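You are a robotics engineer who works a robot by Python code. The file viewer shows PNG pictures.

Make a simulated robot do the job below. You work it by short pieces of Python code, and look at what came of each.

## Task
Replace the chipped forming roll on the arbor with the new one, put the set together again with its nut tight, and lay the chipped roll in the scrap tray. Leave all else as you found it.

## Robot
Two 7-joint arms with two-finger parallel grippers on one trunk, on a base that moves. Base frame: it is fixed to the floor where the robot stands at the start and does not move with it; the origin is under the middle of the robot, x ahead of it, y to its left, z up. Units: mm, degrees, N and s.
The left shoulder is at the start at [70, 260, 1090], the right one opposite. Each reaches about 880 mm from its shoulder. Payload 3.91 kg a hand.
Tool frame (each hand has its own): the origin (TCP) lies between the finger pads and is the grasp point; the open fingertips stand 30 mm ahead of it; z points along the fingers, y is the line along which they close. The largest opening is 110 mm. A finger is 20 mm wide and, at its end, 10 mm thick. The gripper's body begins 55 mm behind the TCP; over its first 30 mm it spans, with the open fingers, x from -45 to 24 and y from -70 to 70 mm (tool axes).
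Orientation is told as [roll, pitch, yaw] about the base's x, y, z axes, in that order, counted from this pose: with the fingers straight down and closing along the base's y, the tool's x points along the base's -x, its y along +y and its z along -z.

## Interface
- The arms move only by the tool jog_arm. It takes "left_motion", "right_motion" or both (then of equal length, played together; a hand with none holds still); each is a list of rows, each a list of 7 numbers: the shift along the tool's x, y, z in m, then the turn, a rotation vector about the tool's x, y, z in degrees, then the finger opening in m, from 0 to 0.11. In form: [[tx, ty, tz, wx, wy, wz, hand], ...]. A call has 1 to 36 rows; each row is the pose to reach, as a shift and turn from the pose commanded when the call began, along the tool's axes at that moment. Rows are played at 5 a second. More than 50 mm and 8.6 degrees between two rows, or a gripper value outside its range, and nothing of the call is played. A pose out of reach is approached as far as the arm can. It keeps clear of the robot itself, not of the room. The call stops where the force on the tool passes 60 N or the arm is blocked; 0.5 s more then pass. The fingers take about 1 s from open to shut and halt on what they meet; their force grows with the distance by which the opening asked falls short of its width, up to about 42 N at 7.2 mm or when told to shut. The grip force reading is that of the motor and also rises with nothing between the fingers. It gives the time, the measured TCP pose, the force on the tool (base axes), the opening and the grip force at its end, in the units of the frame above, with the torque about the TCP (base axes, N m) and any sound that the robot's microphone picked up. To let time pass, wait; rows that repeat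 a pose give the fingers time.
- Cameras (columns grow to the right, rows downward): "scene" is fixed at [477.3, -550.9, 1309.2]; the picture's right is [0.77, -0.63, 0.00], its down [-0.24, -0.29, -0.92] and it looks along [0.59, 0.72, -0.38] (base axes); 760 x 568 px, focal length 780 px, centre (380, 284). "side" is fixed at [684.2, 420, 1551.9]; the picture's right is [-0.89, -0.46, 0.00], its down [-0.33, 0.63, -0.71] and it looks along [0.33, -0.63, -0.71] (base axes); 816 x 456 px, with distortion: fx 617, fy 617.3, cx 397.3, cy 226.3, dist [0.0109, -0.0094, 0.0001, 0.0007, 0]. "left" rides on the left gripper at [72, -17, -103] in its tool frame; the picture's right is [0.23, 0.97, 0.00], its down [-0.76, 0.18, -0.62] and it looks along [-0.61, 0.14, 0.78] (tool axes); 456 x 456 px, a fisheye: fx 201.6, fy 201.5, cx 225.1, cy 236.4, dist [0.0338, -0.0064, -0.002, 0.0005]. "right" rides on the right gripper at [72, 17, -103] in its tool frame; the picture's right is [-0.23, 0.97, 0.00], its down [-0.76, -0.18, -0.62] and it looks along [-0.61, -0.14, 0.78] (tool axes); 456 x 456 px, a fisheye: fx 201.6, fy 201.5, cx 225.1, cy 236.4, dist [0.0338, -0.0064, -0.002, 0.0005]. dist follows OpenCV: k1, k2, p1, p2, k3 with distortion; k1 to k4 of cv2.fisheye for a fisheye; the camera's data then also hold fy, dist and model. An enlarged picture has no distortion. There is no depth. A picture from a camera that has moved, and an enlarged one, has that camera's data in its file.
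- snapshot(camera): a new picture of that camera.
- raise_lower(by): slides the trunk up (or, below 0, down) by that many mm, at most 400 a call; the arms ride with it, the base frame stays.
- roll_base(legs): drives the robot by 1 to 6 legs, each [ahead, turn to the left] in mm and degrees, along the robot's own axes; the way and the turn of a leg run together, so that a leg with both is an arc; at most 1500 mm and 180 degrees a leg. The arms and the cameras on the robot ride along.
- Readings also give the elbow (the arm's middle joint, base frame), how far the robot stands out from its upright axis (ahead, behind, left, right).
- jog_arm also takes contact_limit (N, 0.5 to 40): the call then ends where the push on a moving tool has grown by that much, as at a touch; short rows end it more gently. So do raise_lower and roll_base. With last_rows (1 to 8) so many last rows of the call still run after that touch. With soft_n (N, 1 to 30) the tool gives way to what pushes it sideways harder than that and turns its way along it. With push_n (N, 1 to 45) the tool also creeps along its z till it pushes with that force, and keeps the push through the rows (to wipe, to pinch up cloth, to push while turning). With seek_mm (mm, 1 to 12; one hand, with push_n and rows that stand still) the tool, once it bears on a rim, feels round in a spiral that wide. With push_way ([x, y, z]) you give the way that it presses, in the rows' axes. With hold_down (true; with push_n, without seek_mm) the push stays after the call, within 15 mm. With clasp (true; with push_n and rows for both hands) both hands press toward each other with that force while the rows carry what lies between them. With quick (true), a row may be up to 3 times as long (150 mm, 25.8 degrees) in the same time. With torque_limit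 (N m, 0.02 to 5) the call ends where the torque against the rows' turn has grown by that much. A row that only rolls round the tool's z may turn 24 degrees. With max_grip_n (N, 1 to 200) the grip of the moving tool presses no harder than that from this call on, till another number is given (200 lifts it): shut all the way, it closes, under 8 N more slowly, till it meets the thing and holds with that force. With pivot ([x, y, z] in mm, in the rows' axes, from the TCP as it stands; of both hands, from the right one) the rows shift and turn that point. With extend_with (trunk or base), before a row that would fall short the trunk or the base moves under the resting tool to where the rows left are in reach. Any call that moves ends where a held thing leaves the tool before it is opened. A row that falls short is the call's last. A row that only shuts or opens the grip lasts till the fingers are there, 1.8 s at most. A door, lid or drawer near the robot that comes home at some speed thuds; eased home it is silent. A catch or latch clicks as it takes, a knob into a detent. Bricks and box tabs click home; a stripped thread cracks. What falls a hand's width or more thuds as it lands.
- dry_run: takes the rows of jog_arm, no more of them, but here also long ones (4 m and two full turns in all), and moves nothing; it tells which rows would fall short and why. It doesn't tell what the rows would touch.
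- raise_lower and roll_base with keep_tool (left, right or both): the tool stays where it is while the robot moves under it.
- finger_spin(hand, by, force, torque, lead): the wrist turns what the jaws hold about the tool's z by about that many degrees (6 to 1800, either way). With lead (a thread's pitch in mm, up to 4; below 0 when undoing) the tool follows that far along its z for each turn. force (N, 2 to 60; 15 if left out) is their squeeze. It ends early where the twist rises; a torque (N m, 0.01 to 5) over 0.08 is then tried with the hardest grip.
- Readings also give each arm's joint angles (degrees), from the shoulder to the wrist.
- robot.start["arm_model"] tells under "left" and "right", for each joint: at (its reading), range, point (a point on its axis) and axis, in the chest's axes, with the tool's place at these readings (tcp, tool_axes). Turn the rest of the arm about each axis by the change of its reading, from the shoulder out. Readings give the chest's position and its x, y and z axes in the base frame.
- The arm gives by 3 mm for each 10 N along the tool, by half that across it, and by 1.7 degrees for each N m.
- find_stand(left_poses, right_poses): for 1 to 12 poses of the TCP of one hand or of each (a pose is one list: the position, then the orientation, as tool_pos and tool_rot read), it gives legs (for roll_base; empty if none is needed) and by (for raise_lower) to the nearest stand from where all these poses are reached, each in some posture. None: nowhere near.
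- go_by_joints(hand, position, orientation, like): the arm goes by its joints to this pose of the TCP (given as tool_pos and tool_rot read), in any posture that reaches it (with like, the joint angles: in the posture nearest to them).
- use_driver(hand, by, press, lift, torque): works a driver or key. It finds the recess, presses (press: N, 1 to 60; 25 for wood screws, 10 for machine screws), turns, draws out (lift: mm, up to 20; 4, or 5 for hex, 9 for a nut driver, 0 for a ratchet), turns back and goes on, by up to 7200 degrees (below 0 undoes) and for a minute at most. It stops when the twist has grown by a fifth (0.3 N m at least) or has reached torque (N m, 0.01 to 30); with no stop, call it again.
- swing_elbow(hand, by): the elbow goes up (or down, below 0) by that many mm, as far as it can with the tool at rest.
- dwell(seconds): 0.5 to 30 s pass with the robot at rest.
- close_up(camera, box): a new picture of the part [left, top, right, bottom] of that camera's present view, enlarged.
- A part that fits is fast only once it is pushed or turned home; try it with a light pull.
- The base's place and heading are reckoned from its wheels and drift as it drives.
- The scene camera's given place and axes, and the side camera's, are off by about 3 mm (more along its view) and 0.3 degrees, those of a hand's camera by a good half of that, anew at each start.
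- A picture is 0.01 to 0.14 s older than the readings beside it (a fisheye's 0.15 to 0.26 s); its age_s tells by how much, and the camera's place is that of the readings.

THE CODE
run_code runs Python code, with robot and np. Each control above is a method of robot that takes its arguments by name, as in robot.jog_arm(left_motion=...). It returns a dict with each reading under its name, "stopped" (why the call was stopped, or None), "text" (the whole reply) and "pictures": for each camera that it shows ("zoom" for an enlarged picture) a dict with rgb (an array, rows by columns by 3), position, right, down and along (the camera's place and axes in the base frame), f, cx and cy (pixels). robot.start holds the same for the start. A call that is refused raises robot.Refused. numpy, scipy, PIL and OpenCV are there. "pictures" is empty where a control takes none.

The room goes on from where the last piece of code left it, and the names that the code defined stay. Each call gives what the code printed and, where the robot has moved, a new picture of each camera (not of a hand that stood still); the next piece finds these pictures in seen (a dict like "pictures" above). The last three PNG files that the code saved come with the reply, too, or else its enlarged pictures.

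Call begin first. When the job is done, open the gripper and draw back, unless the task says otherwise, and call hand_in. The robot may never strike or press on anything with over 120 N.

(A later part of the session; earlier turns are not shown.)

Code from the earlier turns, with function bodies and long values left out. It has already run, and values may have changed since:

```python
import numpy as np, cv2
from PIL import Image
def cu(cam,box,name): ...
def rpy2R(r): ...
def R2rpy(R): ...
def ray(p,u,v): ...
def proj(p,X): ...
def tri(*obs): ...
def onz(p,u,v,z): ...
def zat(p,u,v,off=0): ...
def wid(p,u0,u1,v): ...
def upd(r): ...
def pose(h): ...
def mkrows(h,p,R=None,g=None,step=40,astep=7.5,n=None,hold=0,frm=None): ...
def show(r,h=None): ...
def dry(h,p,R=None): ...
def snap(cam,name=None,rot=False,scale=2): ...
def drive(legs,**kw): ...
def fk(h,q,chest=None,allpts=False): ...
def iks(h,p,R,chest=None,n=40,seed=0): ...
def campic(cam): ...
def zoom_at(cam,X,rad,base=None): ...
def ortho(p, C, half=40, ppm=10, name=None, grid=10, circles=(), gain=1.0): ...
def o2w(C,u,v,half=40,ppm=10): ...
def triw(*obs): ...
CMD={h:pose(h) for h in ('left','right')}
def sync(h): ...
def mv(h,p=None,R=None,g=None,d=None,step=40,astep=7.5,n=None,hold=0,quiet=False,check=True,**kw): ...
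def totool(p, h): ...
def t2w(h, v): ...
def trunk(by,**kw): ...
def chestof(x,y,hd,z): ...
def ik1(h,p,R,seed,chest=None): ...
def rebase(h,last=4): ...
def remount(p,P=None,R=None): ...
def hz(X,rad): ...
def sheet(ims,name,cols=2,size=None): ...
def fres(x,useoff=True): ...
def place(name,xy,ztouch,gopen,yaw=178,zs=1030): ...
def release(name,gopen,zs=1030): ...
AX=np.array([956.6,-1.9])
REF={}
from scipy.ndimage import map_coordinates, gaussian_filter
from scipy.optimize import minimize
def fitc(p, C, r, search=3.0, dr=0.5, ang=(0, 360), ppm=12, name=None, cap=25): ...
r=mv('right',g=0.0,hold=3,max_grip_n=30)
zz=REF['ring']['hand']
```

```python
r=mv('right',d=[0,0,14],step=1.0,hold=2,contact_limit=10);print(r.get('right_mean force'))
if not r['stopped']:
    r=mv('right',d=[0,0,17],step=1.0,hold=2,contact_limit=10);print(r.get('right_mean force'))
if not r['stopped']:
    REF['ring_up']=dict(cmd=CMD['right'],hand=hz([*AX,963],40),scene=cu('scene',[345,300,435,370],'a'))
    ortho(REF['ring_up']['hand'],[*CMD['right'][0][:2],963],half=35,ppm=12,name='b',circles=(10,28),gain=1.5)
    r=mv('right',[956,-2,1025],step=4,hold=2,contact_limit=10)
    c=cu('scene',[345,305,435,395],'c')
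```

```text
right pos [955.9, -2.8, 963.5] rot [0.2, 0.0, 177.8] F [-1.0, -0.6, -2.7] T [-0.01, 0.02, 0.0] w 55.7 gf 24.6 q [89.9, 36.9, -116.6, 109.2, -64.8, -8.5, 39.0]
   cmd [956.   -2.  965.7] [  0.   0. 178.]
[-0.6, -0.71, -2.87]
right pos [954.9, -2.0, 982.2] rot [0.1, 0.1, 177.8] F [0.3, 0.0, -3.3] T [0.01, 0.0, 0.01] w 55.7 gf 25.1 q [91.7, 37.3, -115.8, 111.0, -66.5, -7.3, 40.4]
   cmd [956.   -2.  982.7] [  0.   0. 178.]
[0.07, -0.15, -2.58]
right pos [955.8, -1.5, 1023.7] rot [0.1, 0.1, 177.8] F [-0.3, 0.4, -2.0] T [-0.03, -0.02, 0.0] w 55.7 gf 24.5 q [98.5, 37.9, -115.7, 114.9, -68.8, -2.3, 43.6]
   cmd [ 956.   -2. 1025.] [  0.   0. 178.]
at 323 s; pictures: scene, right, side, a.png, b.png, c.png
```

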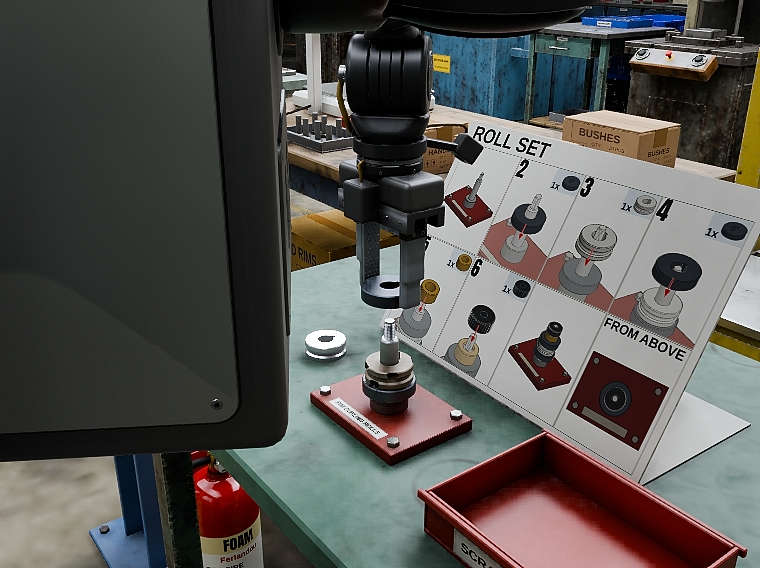

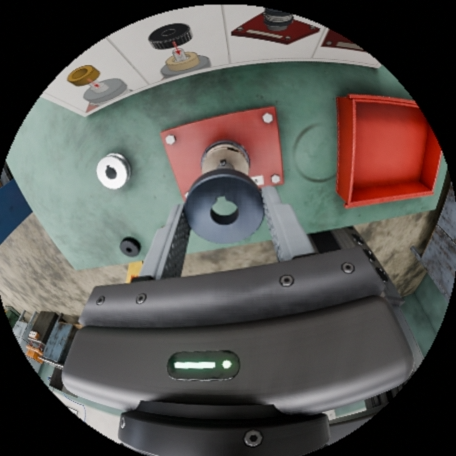

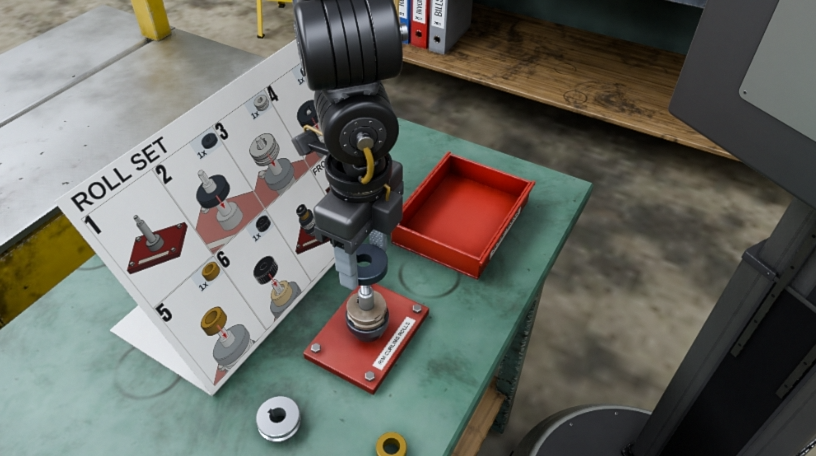

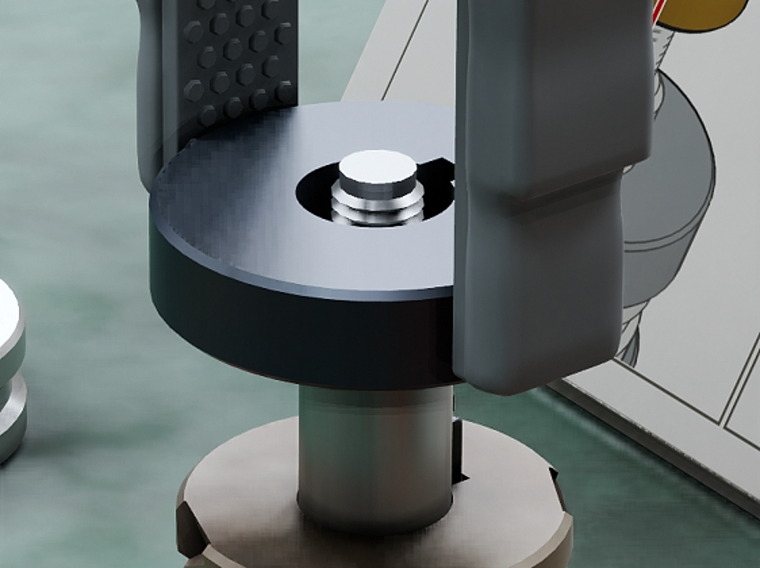

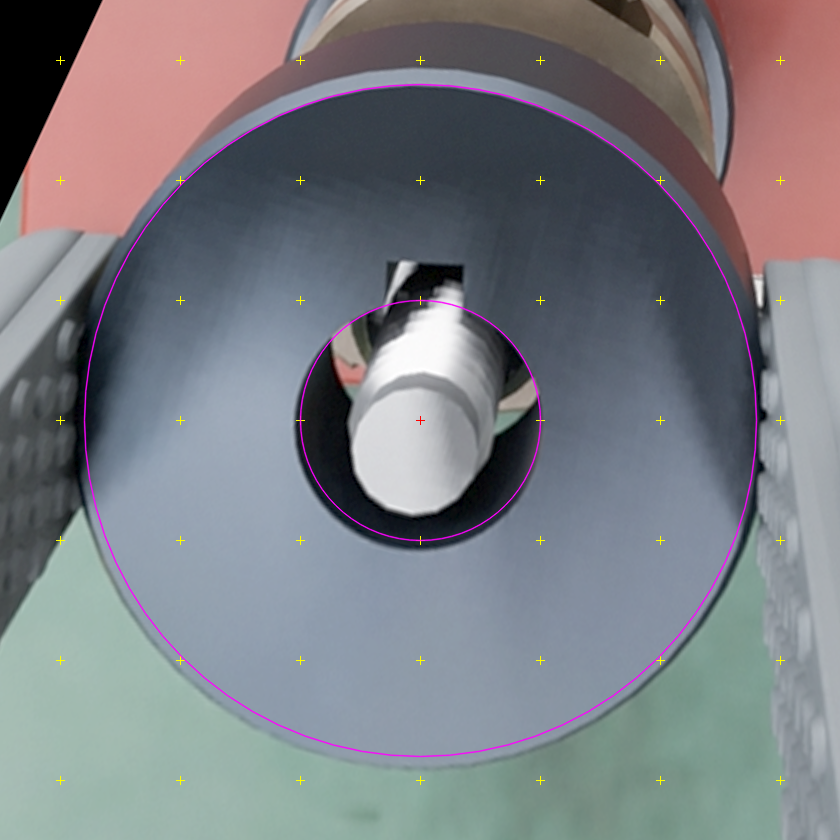

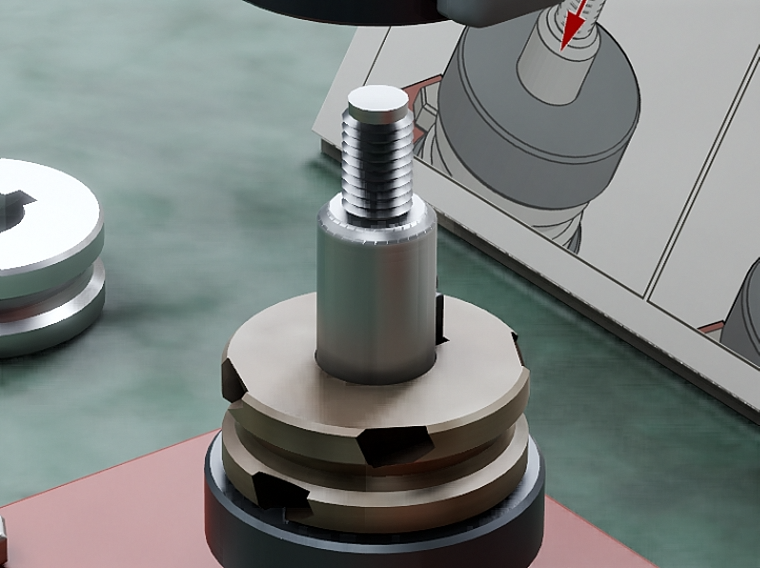

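```python
place('ring',(914,178),882,0.072)
release('ring',0.072)
r=mv('right',[956,-2,1030],[0,0,178],g=0.064,step=30,hold=1)
r=mv('right',[956,-2,985],step=15,hold=3)
zz=hz([*AX,935],45);print(fitc(zz,[*AX,966],5.1),fitc(zz,[*AX,918],25))
ortho(zz,[*AX,918],half=35,ppm=12,name='b',circles=(10,25),gain=1.3)
```

```text
right pos [913.8, 178.3, 882.1] rot [0.1, 0.1, 177.8] F [-0.1, -0.2, -1.6] T [-0.02, 0.0, -0.01] w 55.7 gf 25.0 q [80.2, 6.0, -120.0, 59.4, -58.4, 6.5, 26.4]
STOPPED stopped in row 10 (right hand): the force on the tool changed by as much as was asked; the commanded pose now lies on the row's line, as far along as the tool got
   cmd [914.  178.  882.1] [  0.   0. 178.]
right pos [913.4, 177.9, 882.1] rot [0.0, 0.1, 177.8] F [0.5, -0.1, 0.3] T [0.06, -0.1, -0.01] w 55.7 gf 24.3 q [80.2, 6.1, -119.9, 59.6, -58.3, 6.3, 26.5]
   cmd [914.  178.  881.6] [  0.   0. 178.]
right pos [915.1, 180.9, 1031.1] rot [0.0, 0.1, 177.7] F [0.0, -0.6, -1.0] T [0.0, 0.0, 0.01] w 72.2 gf 0.1 q [94.6, 11.5, -111.5, 75.1, -71.2, 9.5, 32.9]
   cmd [ 914.  178. 1030.] [  0.   0. 178.]
{'new': array([986.23, 161.27, 883.03]), 'nut': array([845. , 215. , 880.9]), 'bush': array([850. , 130. , 882.1]), 'ring': array([914. , 178. , 881.6])}
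right pos [956.3, -2.4, 1030.8] rot [0.1, 0.4, 177.7] F [0.1, 1.3, 0.1] T [0.0, 0.0, 0.0] w 64.0 gf 0.0 q [98.0, 38.5, -113.3, 115.4, -71.2, -2.2, 44.0]
   cmd [ 956.   -2. 1030.] [  0.   0. 178.]
right pos [956.9, -2.5, 986.8] rot [0.1, 0.4, 177.7] F [-0.4, -0.2, 0.2] T [0.0, 0.02, 0.03] w 64.0 gf 0.1 q [92.2, 37.6, -114.5, 111.7, -68.2, -6.9, 41.1]
   cmd [956.  -2. 985.] [  0.   0. 178.]
(array([957.25,  -1.84]), np.float64(4.94), np.float64(4.7)) (array([957.39,  -1.87]), np.float64(25.53), np.float64(3.16))
at 337 s; pictures: scene, right, side, b.png
```

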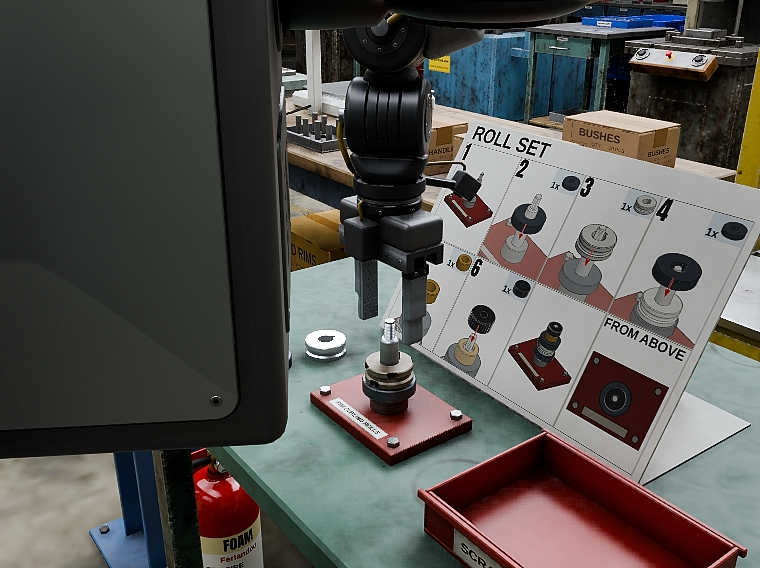

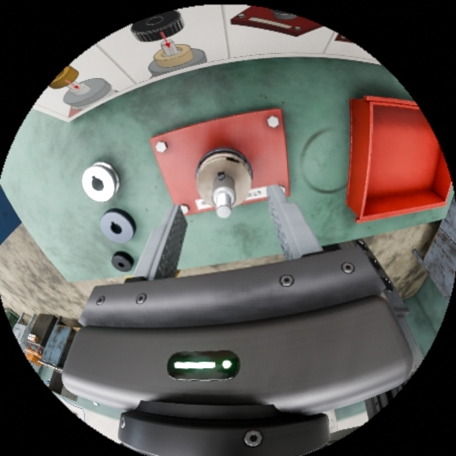

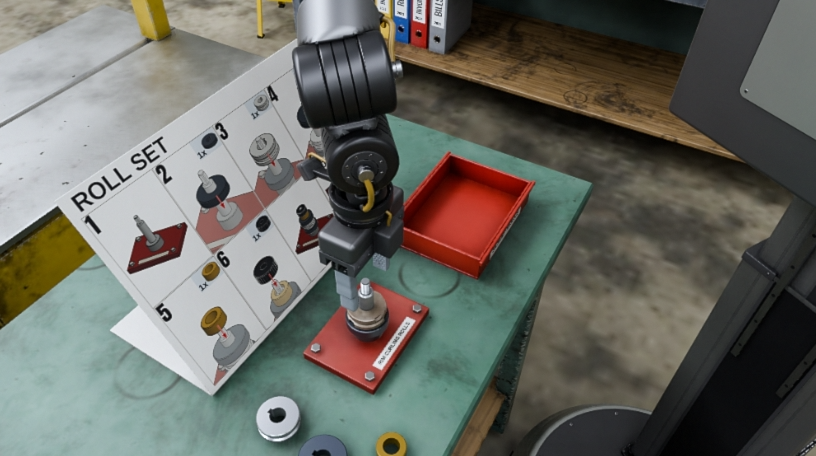

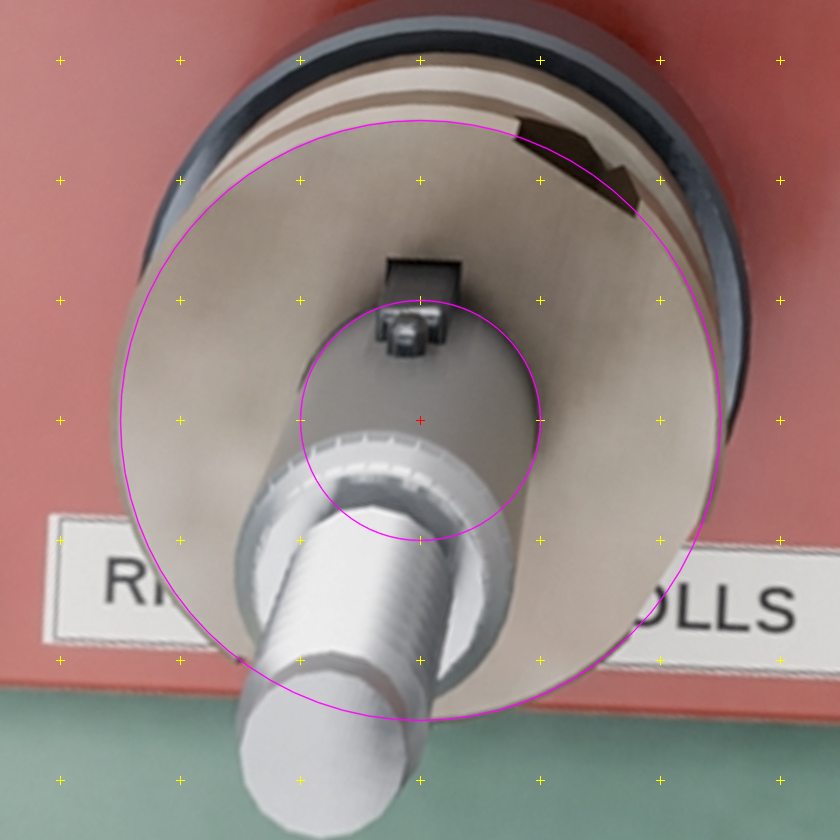

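```python
r=mv('right',[956.4,-1.9,955],step=10,hold=1,quiet=True)
r=mv('right',[956.4,-1.9,930.5],step=3,hold=3,contact_limit=5)
zz=hz([*AX,930],45);print(fitc(zz,[*AX,918],24.8))
ortho(zz,[*CMD['right'][0][:2],918],half=35,ppm=12,name='b',circles=(10,25),gain=1.3)
a=cu('scene',[345,335,435,405],'a')
```

```text
right pos [957.0, -1.9, 931.4] rot [0.1, 0.4, 177.7] F [0.3, -0.3, 0.6] T [-0.02, -0.02, 0.01] w 64.0 gf 0.1 q [86.0, 35.8, -117.4, 105.6, -62.4, -10.9, 36.6]
   cmd [956.4  -1.9 930.5] [  0.   0. 178.]
(array([956.61,  -2.88]), np.float64(24.91), np.float64(3.16))
at 341 s; pictures: scene, right, side, b.png, a.png
```

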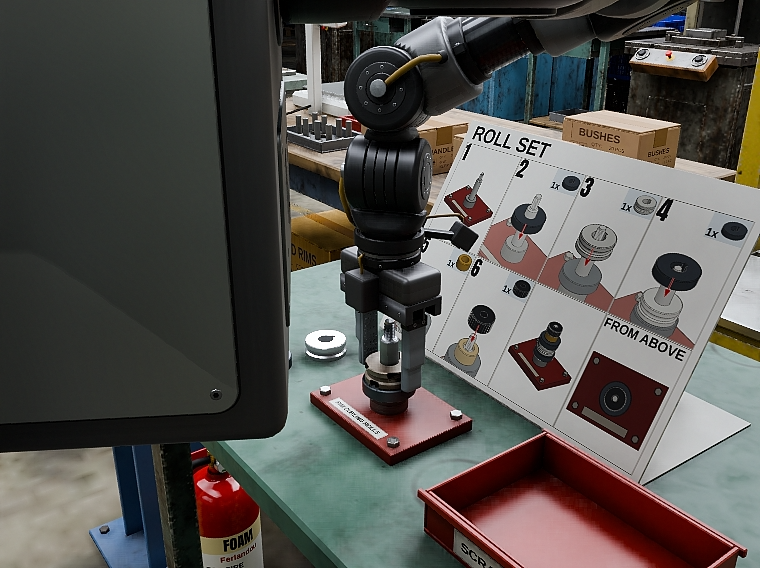

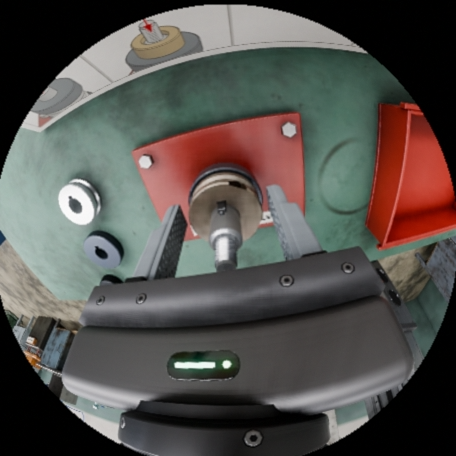

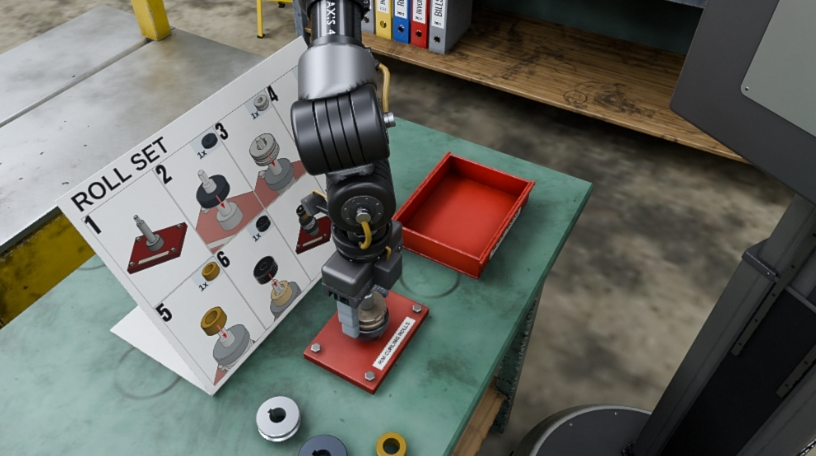

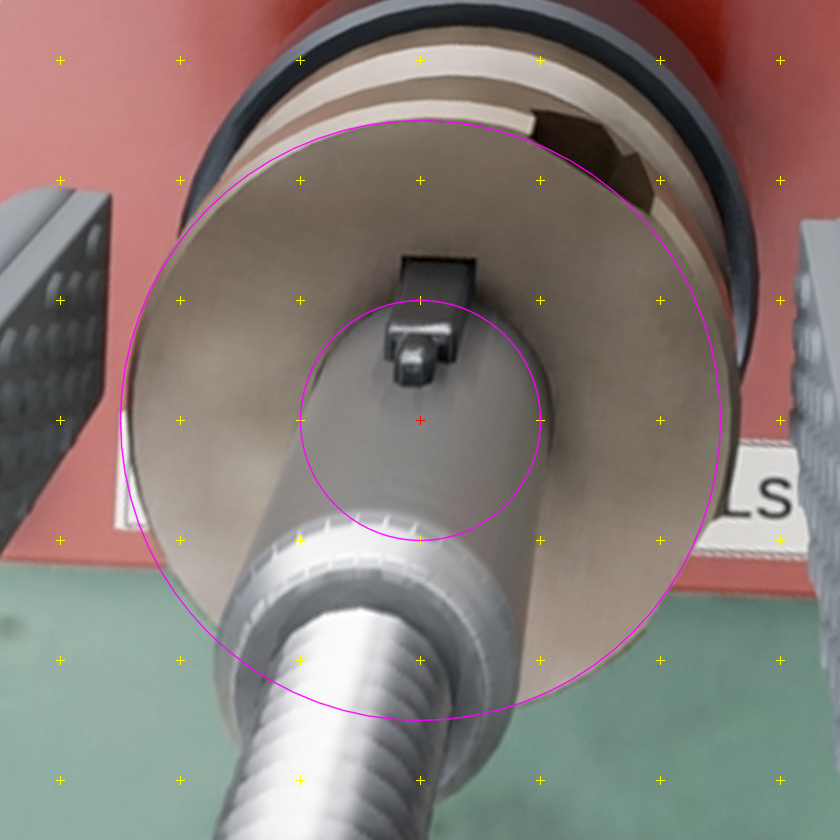

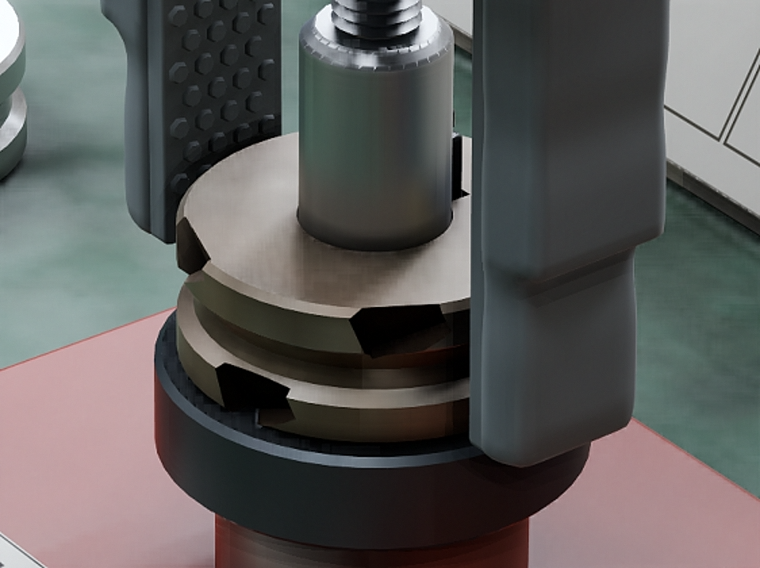

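```python
r=mv('right',[956.4,-2.7,930.5],hold=2,quiet=True)
r=mv('right',g=0.0,hold=3,max_grip_n=30);print(r.get('right_mean force'))
REF['roll']=dict(cmd=CMD['right'],hand=hz([*AX,930],45),scene=cu('scene',[345,335,435,405],'a'))
for dz in (12,12,12,14):
    r=mv('right',d=[0,0,dz],step=1.0,hold=2,contact_limit=10);print(r.get('right_mean force'))
    if r['stopped']: break
else:
    REF['roll_up']=dict(cmd=CMD['right'],hand=hz([*AX,966],40),scene=cu('scene',[345,300,435,370],'a'))
    ortho(REF['roll_up']['hand'],[*CMD['right'][0][:2],968],half=35,ppm=12,name='b',circles=(10,25),gain=1.3)
    r=mv('right',[956.4,-2.7,1025],step=4,hold=2,contact_limit=10)
    c=cu('scene',[345,305,435,415],'c')
```

```text
right pos [956.8, -1.1, 931.9] rot [0.2, 0.4, 177.7] F [1.4, 2.1, 0.2] T [0.03, -0.03, 0.01] w 49.9 gf 27.9 q [86.0, 36.0, -117.4, 105.9, -62.3, -11.2, 36.6]
   cmd [956.4  -2.7 930.5] [  0.   0. 178.]
[0.52, 1.06, -0.04]
right pos [957.1, -2.2, 941.3] rot [0.2, 0.4, 177.7] F [1.3, 1.0, -2.2] T [0.04, 0.0, -0.02] w 49.9 gf 27.3 q [87.1, 36.4, -116.9, 107.1, -63.4, -10.5, 37.5]
   cmd [956.4  -2.7 942.5] [  0.   0. 178.]
[0.91, 1.69, -3.23]
right pos [957.1, -2.0, 955.3] rot [0.2, 0.4, 177.7] F [-0.5, -1.0, -2.1] T [0.02, -0.01, 0.02] w 49.9 gf 28.1 q [88.5, 36.7, -116.2, 108.2, -64.8, -9.4, 38.4]
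   cmd [956.4  -2.7 954.5] [  0.   0. 178.]
[0.29, -0.76, -2.58]
right pos [957.9, -2.0, 965.8] rot [0.2, 0.4, 177.7] F [1.4, 1.8, -3.1] T [0.05, -0.02, 0.04] w 49.9 gf 27.5 q [89.8, 37.2, -115.7, 109.6, -65.9, -8.8, 39.4]
   cmd [956.4  -2.7 966.5] [  0.   0. 178.]
[0.83, 1.61, -2.86]
right pos [957.0, -2.6, 980.6] rot [0.2, 0.4, 177.7] F [-1.1, -0.1, -1.6] T [-0.02, 0.01, 0.01] w 49.9 gf 28.5 q [91.3, 37.5, -115.0, 111.0, -67.3, -7.6, 40.5]
   cmd [956.4  -2.7 980.5] [  0.   0. 178.]
[-0.35, 0.18, -2.43]
right pos [956.4, -2.2, 1026.9] rot [0.2, 0.4, 177.7] F [1.7, 0.0, -1.6] T [0.0, -0.01, -0.01] w 49.9 gf 27.9 q [96.4, 38.5, -112.6, 114.6, -71.4, -3.1, 43.2]
   cmd [ 956.4   -2.7 1025. ] [  0.   0. 178.]
at 359 s; pictures: scene, right, side, a.png, b.png, c.png
```

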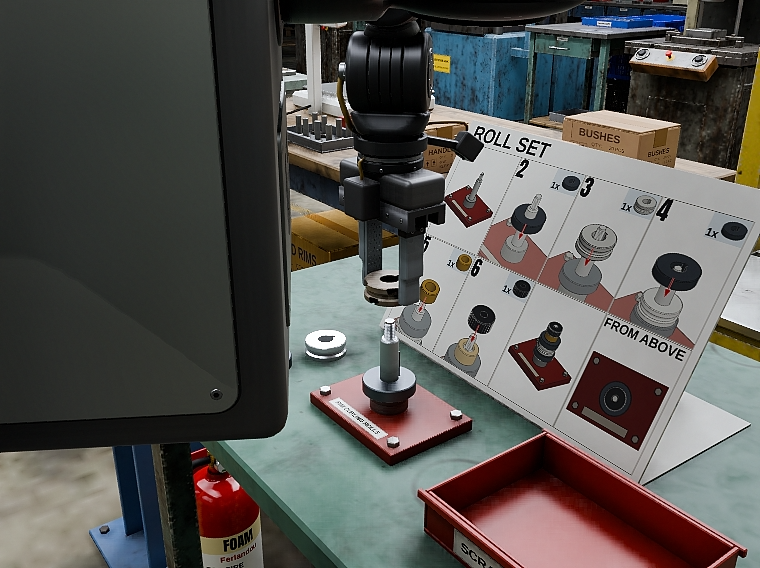

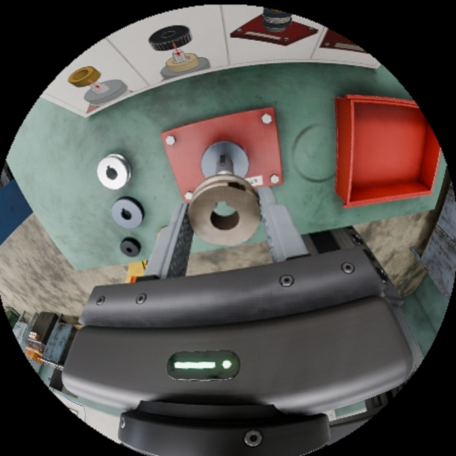

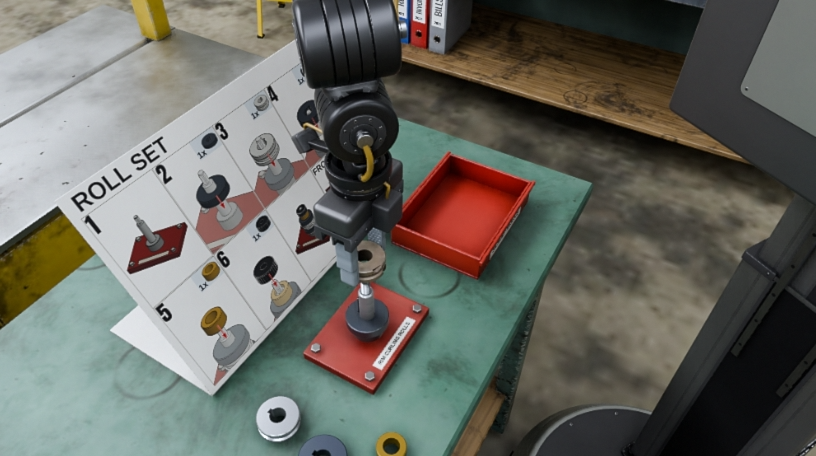

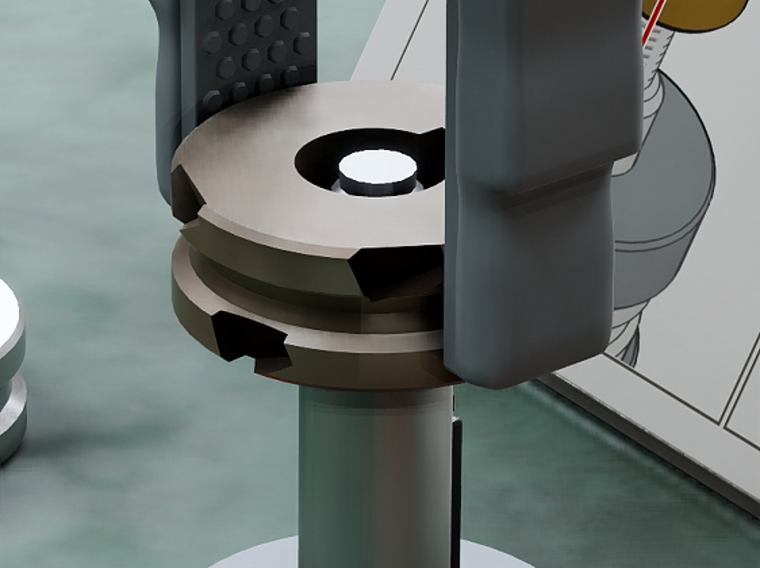

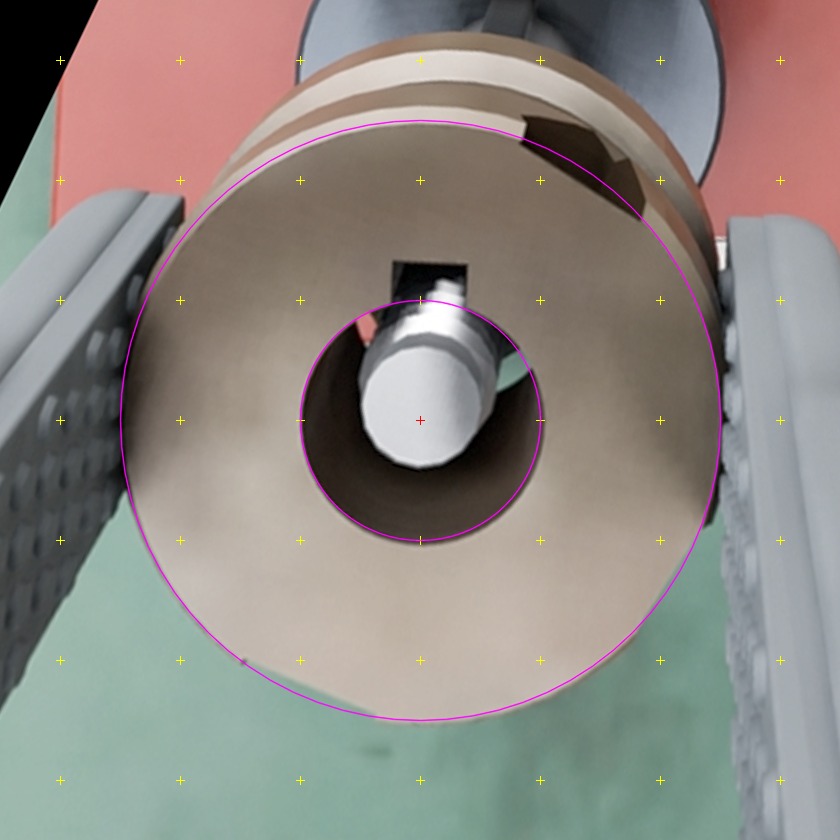

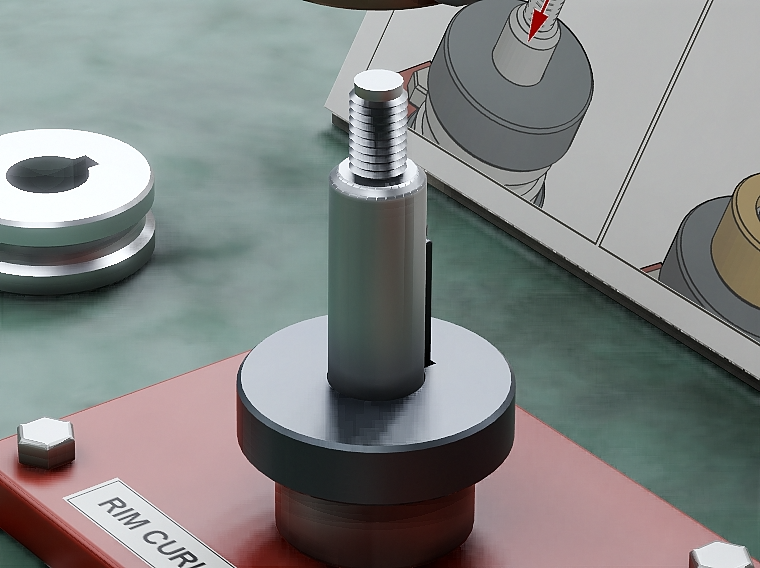

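```python
place('old',(848,-65),883,0.066)
release('old',0.066)
r=mv('right',[900,60,1030],[0,0,178],step=30,quiet=True)
r=mv('right',[989,161,1030],[0,0,178],g=0.068,step=30,quiet=True)
r=mv('right',[989,161,915],step=20,hold=3)
zz=hz([989,161,870],40);print(fitc(zz,[989,161,870],10.15,search=4),fitc(zz,[989,161,870],24.9,search=4))
ortho(zz,[989,161,870],half=35,ppm=12,name='b',circles=(10,25))
```

```text
right pos [849.5, -65.6, 883.9] rot [0.2, 0.4, 177.7] F [-0.4, 0.3, -2.8] T [0.01, 0.02, 0.0] w 49.9 gf 27.8 q [76.8, 28.7, -121.5, 119.5, -61.6, -28.2, 55.7]
STOPPED stopped in row 13 (right hand): the force on the tool changed by as much as was asked; the commanded pose now lies on the row's line, as far along as the tool got
   cmd [848.  -65.  883.9] [  0.   0. 178.]
right pos [849.4, -65.6, 883.9] rot [0.2, 0.4, 177.7] F [0.6, -1.2, -0.3] T [0.06, 0.05, 0.0] w 49.9 gf 27.9 q [76.7, 28.7, -121.5, 119.5, -61.5, -28.2, 55.5]
   cmd [848.  -65.  883.4] [  0.   0. 178.]
right pos [848.4, -65.5, 1029.4] rot [0.2, 0.4, 177.7] F [-0.4, -0.5, 0.4] T [0.0, -0.03, 0.0] w 66.1 gf 0.1 q [97.4, 29.7, -115.7, 139.0, -70.7, -12.0, 74.5]
   cmd [ 848.  -65. 1030.] [  0.   0. 178.]
{'new': array([986.23, 161.27, 883.03]), 'nut': array([845. , 215. , 880.9]), 'bush': array([850. , 130. , 882.1]), 'ring': array([914. , 178. , 881.6]), 'old': array([848. , -65. , 883.4])}
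right pos [990.0, 162.1, 917.0] rot [0.2, 0.3, 177.9] F [-0.1, -0.5, 0.5] T [-0.01, 0.0, 0.0] w 68.0 gf 0.1 q [83.4, 12.6, -120.7, 58.4, -59.0, 10.3, 19.0]
   cmd [989. 161. 915.] [  0.   0. 178.]
(array([988.25, 160.16]), np.float64(10.31), np.float64(4.62)) (array([988.08, 160.17]), np.float64(25.04), np.float64(4.87))
at 374 s; pictures: scene, right, side, b.png
```

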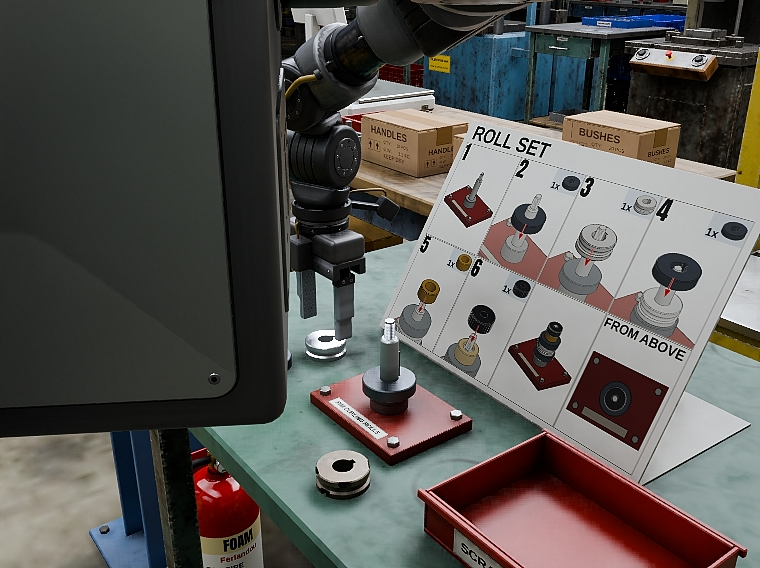

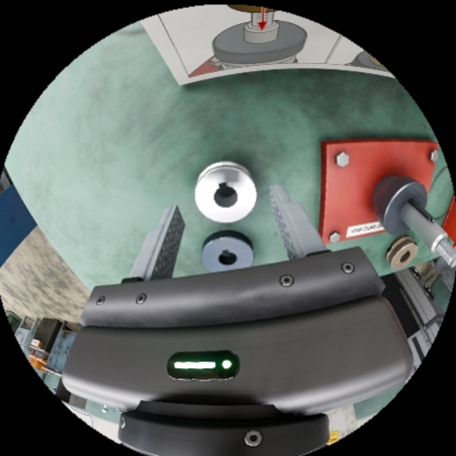

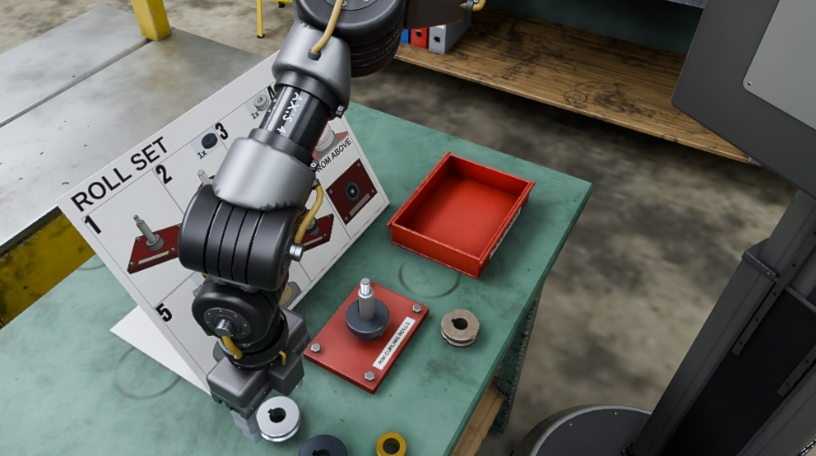

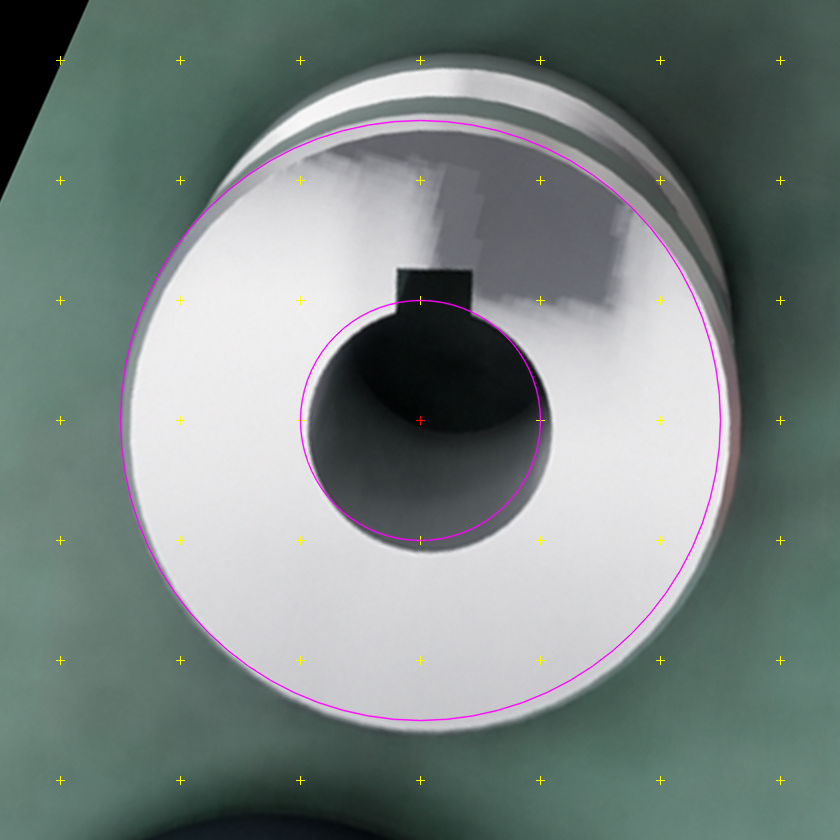

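```python
def keyang(p,c,z,a0=0,rs=(11.0,11.5,12.0,12.5)):
    out=[]
    for r_ in rs:
        th=np.arange(a0-30,a0+30,0.1);X=np.stack([c[0]+r_*np.cos(np.radians(th)),c[1]+r_*np.sin(np.radians(th)),np.full_like(th,z)],1)
        uv=proj(p,X)-.5;g=np.stack([map_coordinates(p['rgb'][...,k].astype(float),[uv[:,1],uv[:,0]],order=1) for k in range(3)])
        d=np.linalg.norm(gaussian_filter(g,(0,5),order=(0,1)),axis=0)
        w=int(round(2*np.degrees(np.arcsin(3.15/r_))/0.1));best=max((d[i]**.5+d[i+ww]**.5,i,ww) for ww in range(w-10,w+11) for i in range(len(th)-ww))
        out.append(th[best[1]]+best[2]*0.05)
    return np.round(out,1)
def inhand(p,ztop,r,rb=10.25,**kw):
    # part's top face relative to the TCP
    P,R=p['tool'];yaw=R2rpy(R)[2]%360
    c,rr,s=fitc(p,[P[0],P[1],P[2]+ztop],r,**kw);cb,rrb,sb=fitc(p,[P[0],P[1],P[2]+ztop],rb,**kw)
    return dict(off=c-P[:2],r=rr,offb=cb-P[:2],rb=rrb,key=keyang(p,c,P[2]+ztop,a0=yaw-180)-(yaw-180))
print('old',inhand(REF['roll_up']['hand'],-12.5,24.9))
print('ring',inhand(REF['ring_up']['hand'],-19.7,28.3))
print('new',keyang(zz,[988.15,160.17],870)+2)
r=mv('right',[988.2,160.2,882.5],[0,0,179],step=4,hold=3,contact_limit=5)
zz=hz([989,161,870],40);print(inhand(zz,-12.5,24.9))
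```

```text
old {'off': array([-0.29, -0.23]), 'r': np.float64(24.91), 'offb': array([-0.33, -0.2 ]), 'rb': np.float64(10.24), 'key': array([ 0.2, -0.7, -0.7, -0.7])}
ring {'off': array([-0.51,  0.1 ]), 'r': np.float64(28.33), 'offb': array([-0.45,  0.19]), 'rb': np.float64(10.38), 'key': array([-0.8, -1.1, -2.6, -2.8])}
new [0.3 0.2 0.2 0.3]
right pos [989.9, 158.6, 882.5] rot [0.2, 0.3, 178.9] F [0.0, 1.5, 0.2] T [-0.01, 0.01, -0.01] w 68.0 gf 0.0 q [79.8, 11.0, -122.0, 53.8, -56.4, 10.4, 16.4]
   cmd [988.2 160.2 882.5] [  0.   0. 179.]
{'off': array([0.11, 1.68]), 'r': np.float64(25.13), 'offb': array([0.21, 1.7 ]), 'rb': np.float64(10.29), 'key': array([-0.7, -0.7, -0.6, -0.7])}
at 377 s; pictures: scene, right, side, 359_zoom.png
```

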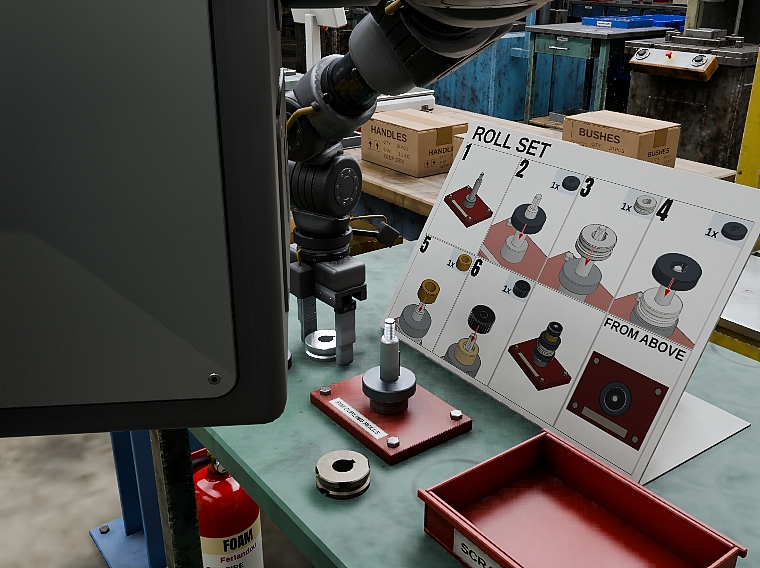

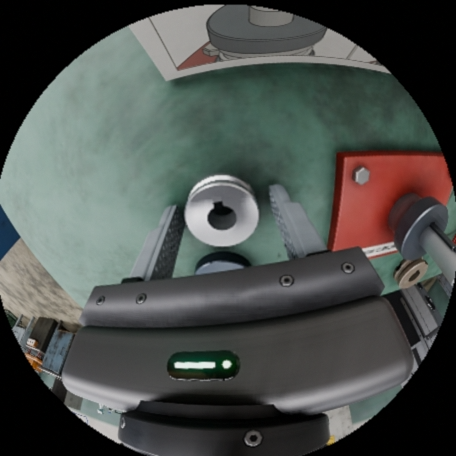

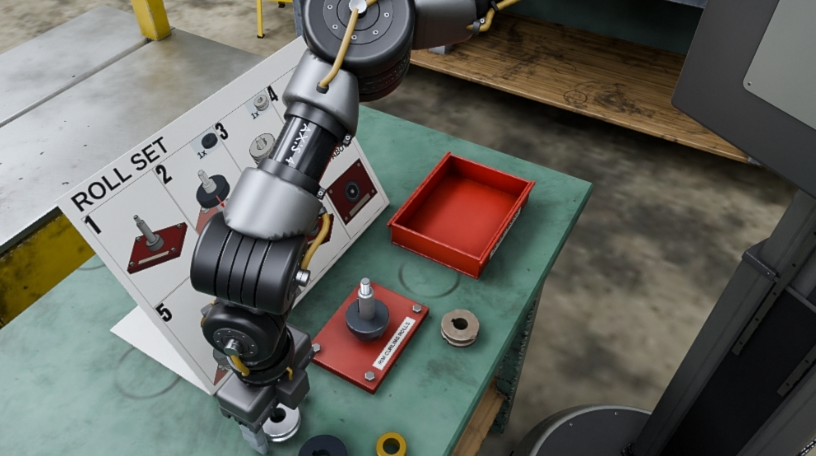

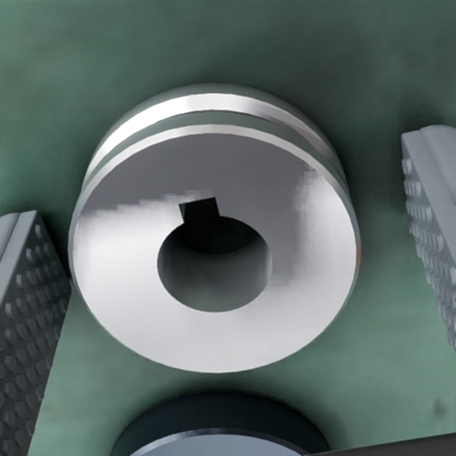

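```python
r=mv('right',d=[0.7,1.9,0.6],g=0.058,hold=3,quiet=True)
zz=hz([989,161,870],40);print(inhand(zz,-12.5,24.9))
r=mv('right',g=0.0,hold=3,max_grip_n=30)
r=mv('right',d=[0,0,30],step=8,hold=3)
P=CMD['right'][0];zz=hz(P-[0,0,12],40);print(inhand(zz,-12.5,24.9))
ortho(zz,P-[0,0,12.5],half=35,ppm=12,name='b',circles=(10,25))
```

```text
{'off': array([-0.39, -1.02]), 'r': np.float64(25.06), 'offb': array([-0.28, -0.97]), 'rb': np.float64(10.29), 'key': array([-0.6, -0.6, -0.6, -0.6])}
right pos [989.7, 161.3, 882.1] rot [0.2, 0.3, 178.8] F [0.4, 0.4, 0.1] T [0.01, 0.05, 0.05] w 50.4 gf 24.8 q [79.7, 10.5, -122.1, 52.7, -56.6, 11.1, 16.0]
   cmd [988.9 162.1 883.1] [  0.   0. 179.]
right pos [989.1, 162.0, 911.9] rot [0.3, 0.3, 178.8] F [-0.7, 0.8, -2.3] T [0.0, -0.03, 0.01] w 50.4 gf 25.3 q [84.8, 12.3, -123.6, 59.7, -57.2, 11.9, 20.0]
   cmd [988.9 162.1 913.1] [  0.   0. 179.]
{'off': array([-0.14, -0.24]), 'r': np.float64(24.98), 'offb': array([-0.05, -0.18]), 'rb': np.float64(10.28), 'key': array([-0.4, -0.4, -0.3, -0.4])}
at 381 s; pictures: scene, right, side, b.png
```

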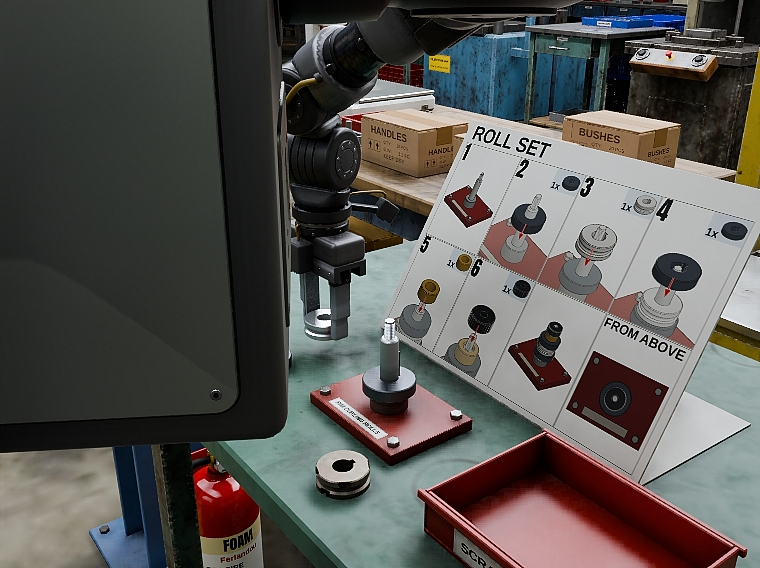

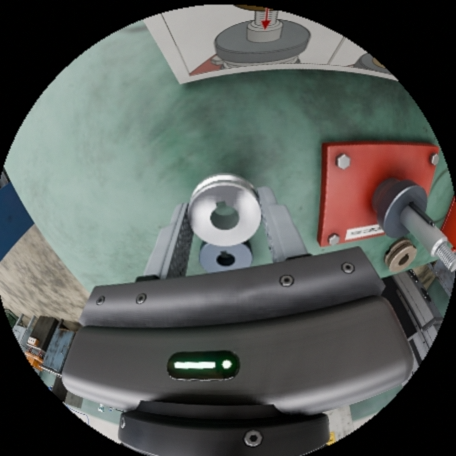

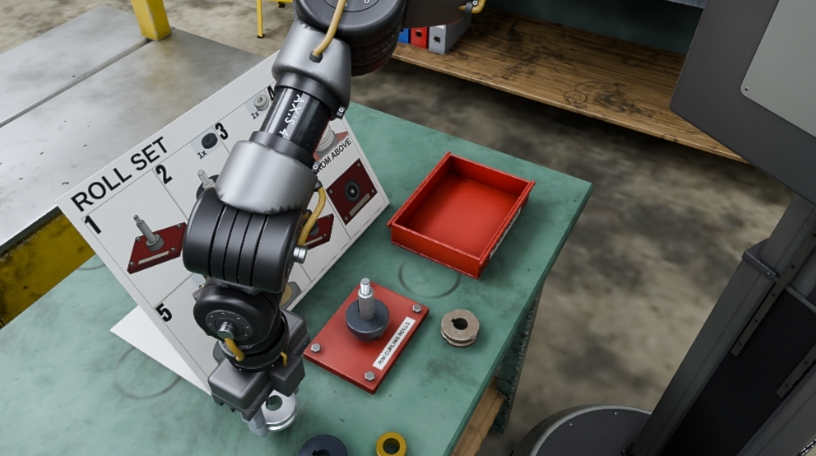

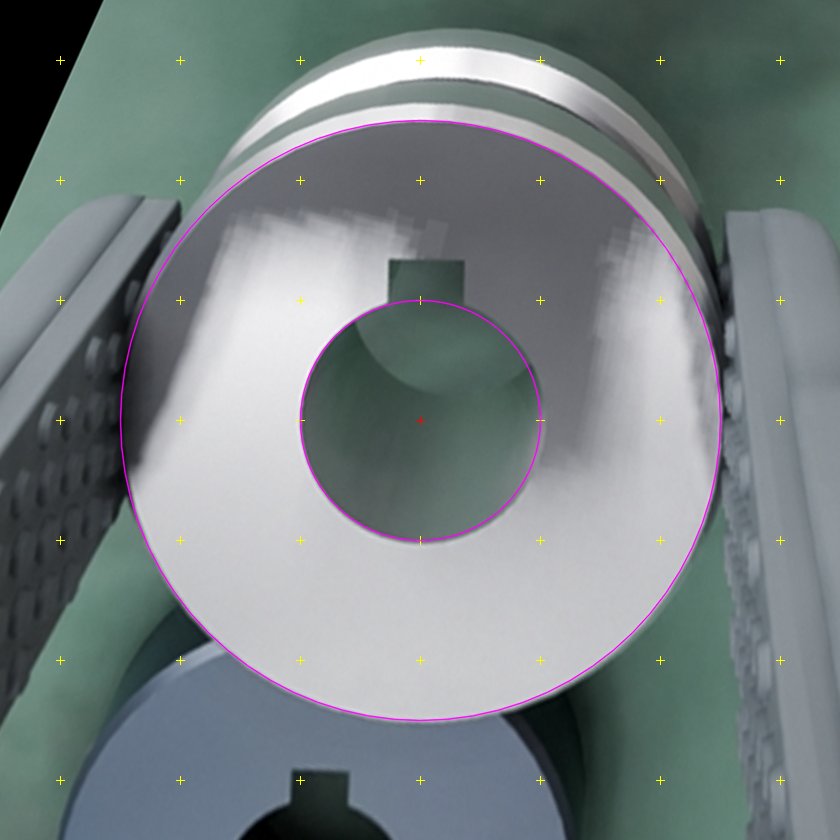

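```python
r=mv('right',[988,162,1030],step=30,quiet=True)
r=mv('right',[956.4,-2.5,1030],[0,0,177.7],step=30,hold=1,quiet=True)
r=mv('right',[956.4,-2.5,1005],step=10,hold=2)
r=mv('right',[956.4,-2.5,982],step=2,hold=3,contact_limit=4)
P=CMD['right'][0];zz=hz([*AX,966],40)
ortho(zz,P-[0,0,12.5],half=35,ppm=12,name='b',circles=(10,25))
a=cu('scene',[345,300,435,370],'a')
for p in (REF['roll_up']['hand'],zz):
    P=p['tool'][0];c,rr,s=fitc(p,[P[0],P[1],966],5.05,search=2,dr=0.25,ang=(70,290));print(P,c-P[:2],rr,s)
```

```text
right pos [957.6, -2.7, 1004.1] rot [0.3, 0.2, 177.8] F [-0.2, 0.0, -3.1] T [0.01, -0.02, 0.01] w 50.4 gf 25.0 q [95.3, 37.4, -116.6, 112.7, -67.2, -4.8, 42.0]
   cmd [ 956.4   -2.5 1005. ] [  0.    0.  177.7]
right pos [957.8, -2.7, 981.3] rot [0.3, 0.2, 177.8] F [0.2, 0.8, -1.4] T [-0.01, 0.0, -0.01] w 50.4 gf 24.4 q [92.4, 37.0, -117.1, 110.9, -65.6, -7.1, 40.5]
   cmd [956.4  -2.5 982. ] [  0.    0.  177.7]
[956.4  -2.7 980.5] [-0.29  0.26] 5.05 4.84
[956.4  -2.5 982. ] [-0.94  0.12] 5.05 4.64
at 388 s; pictures: scene, right, side, b.png, a.png
```

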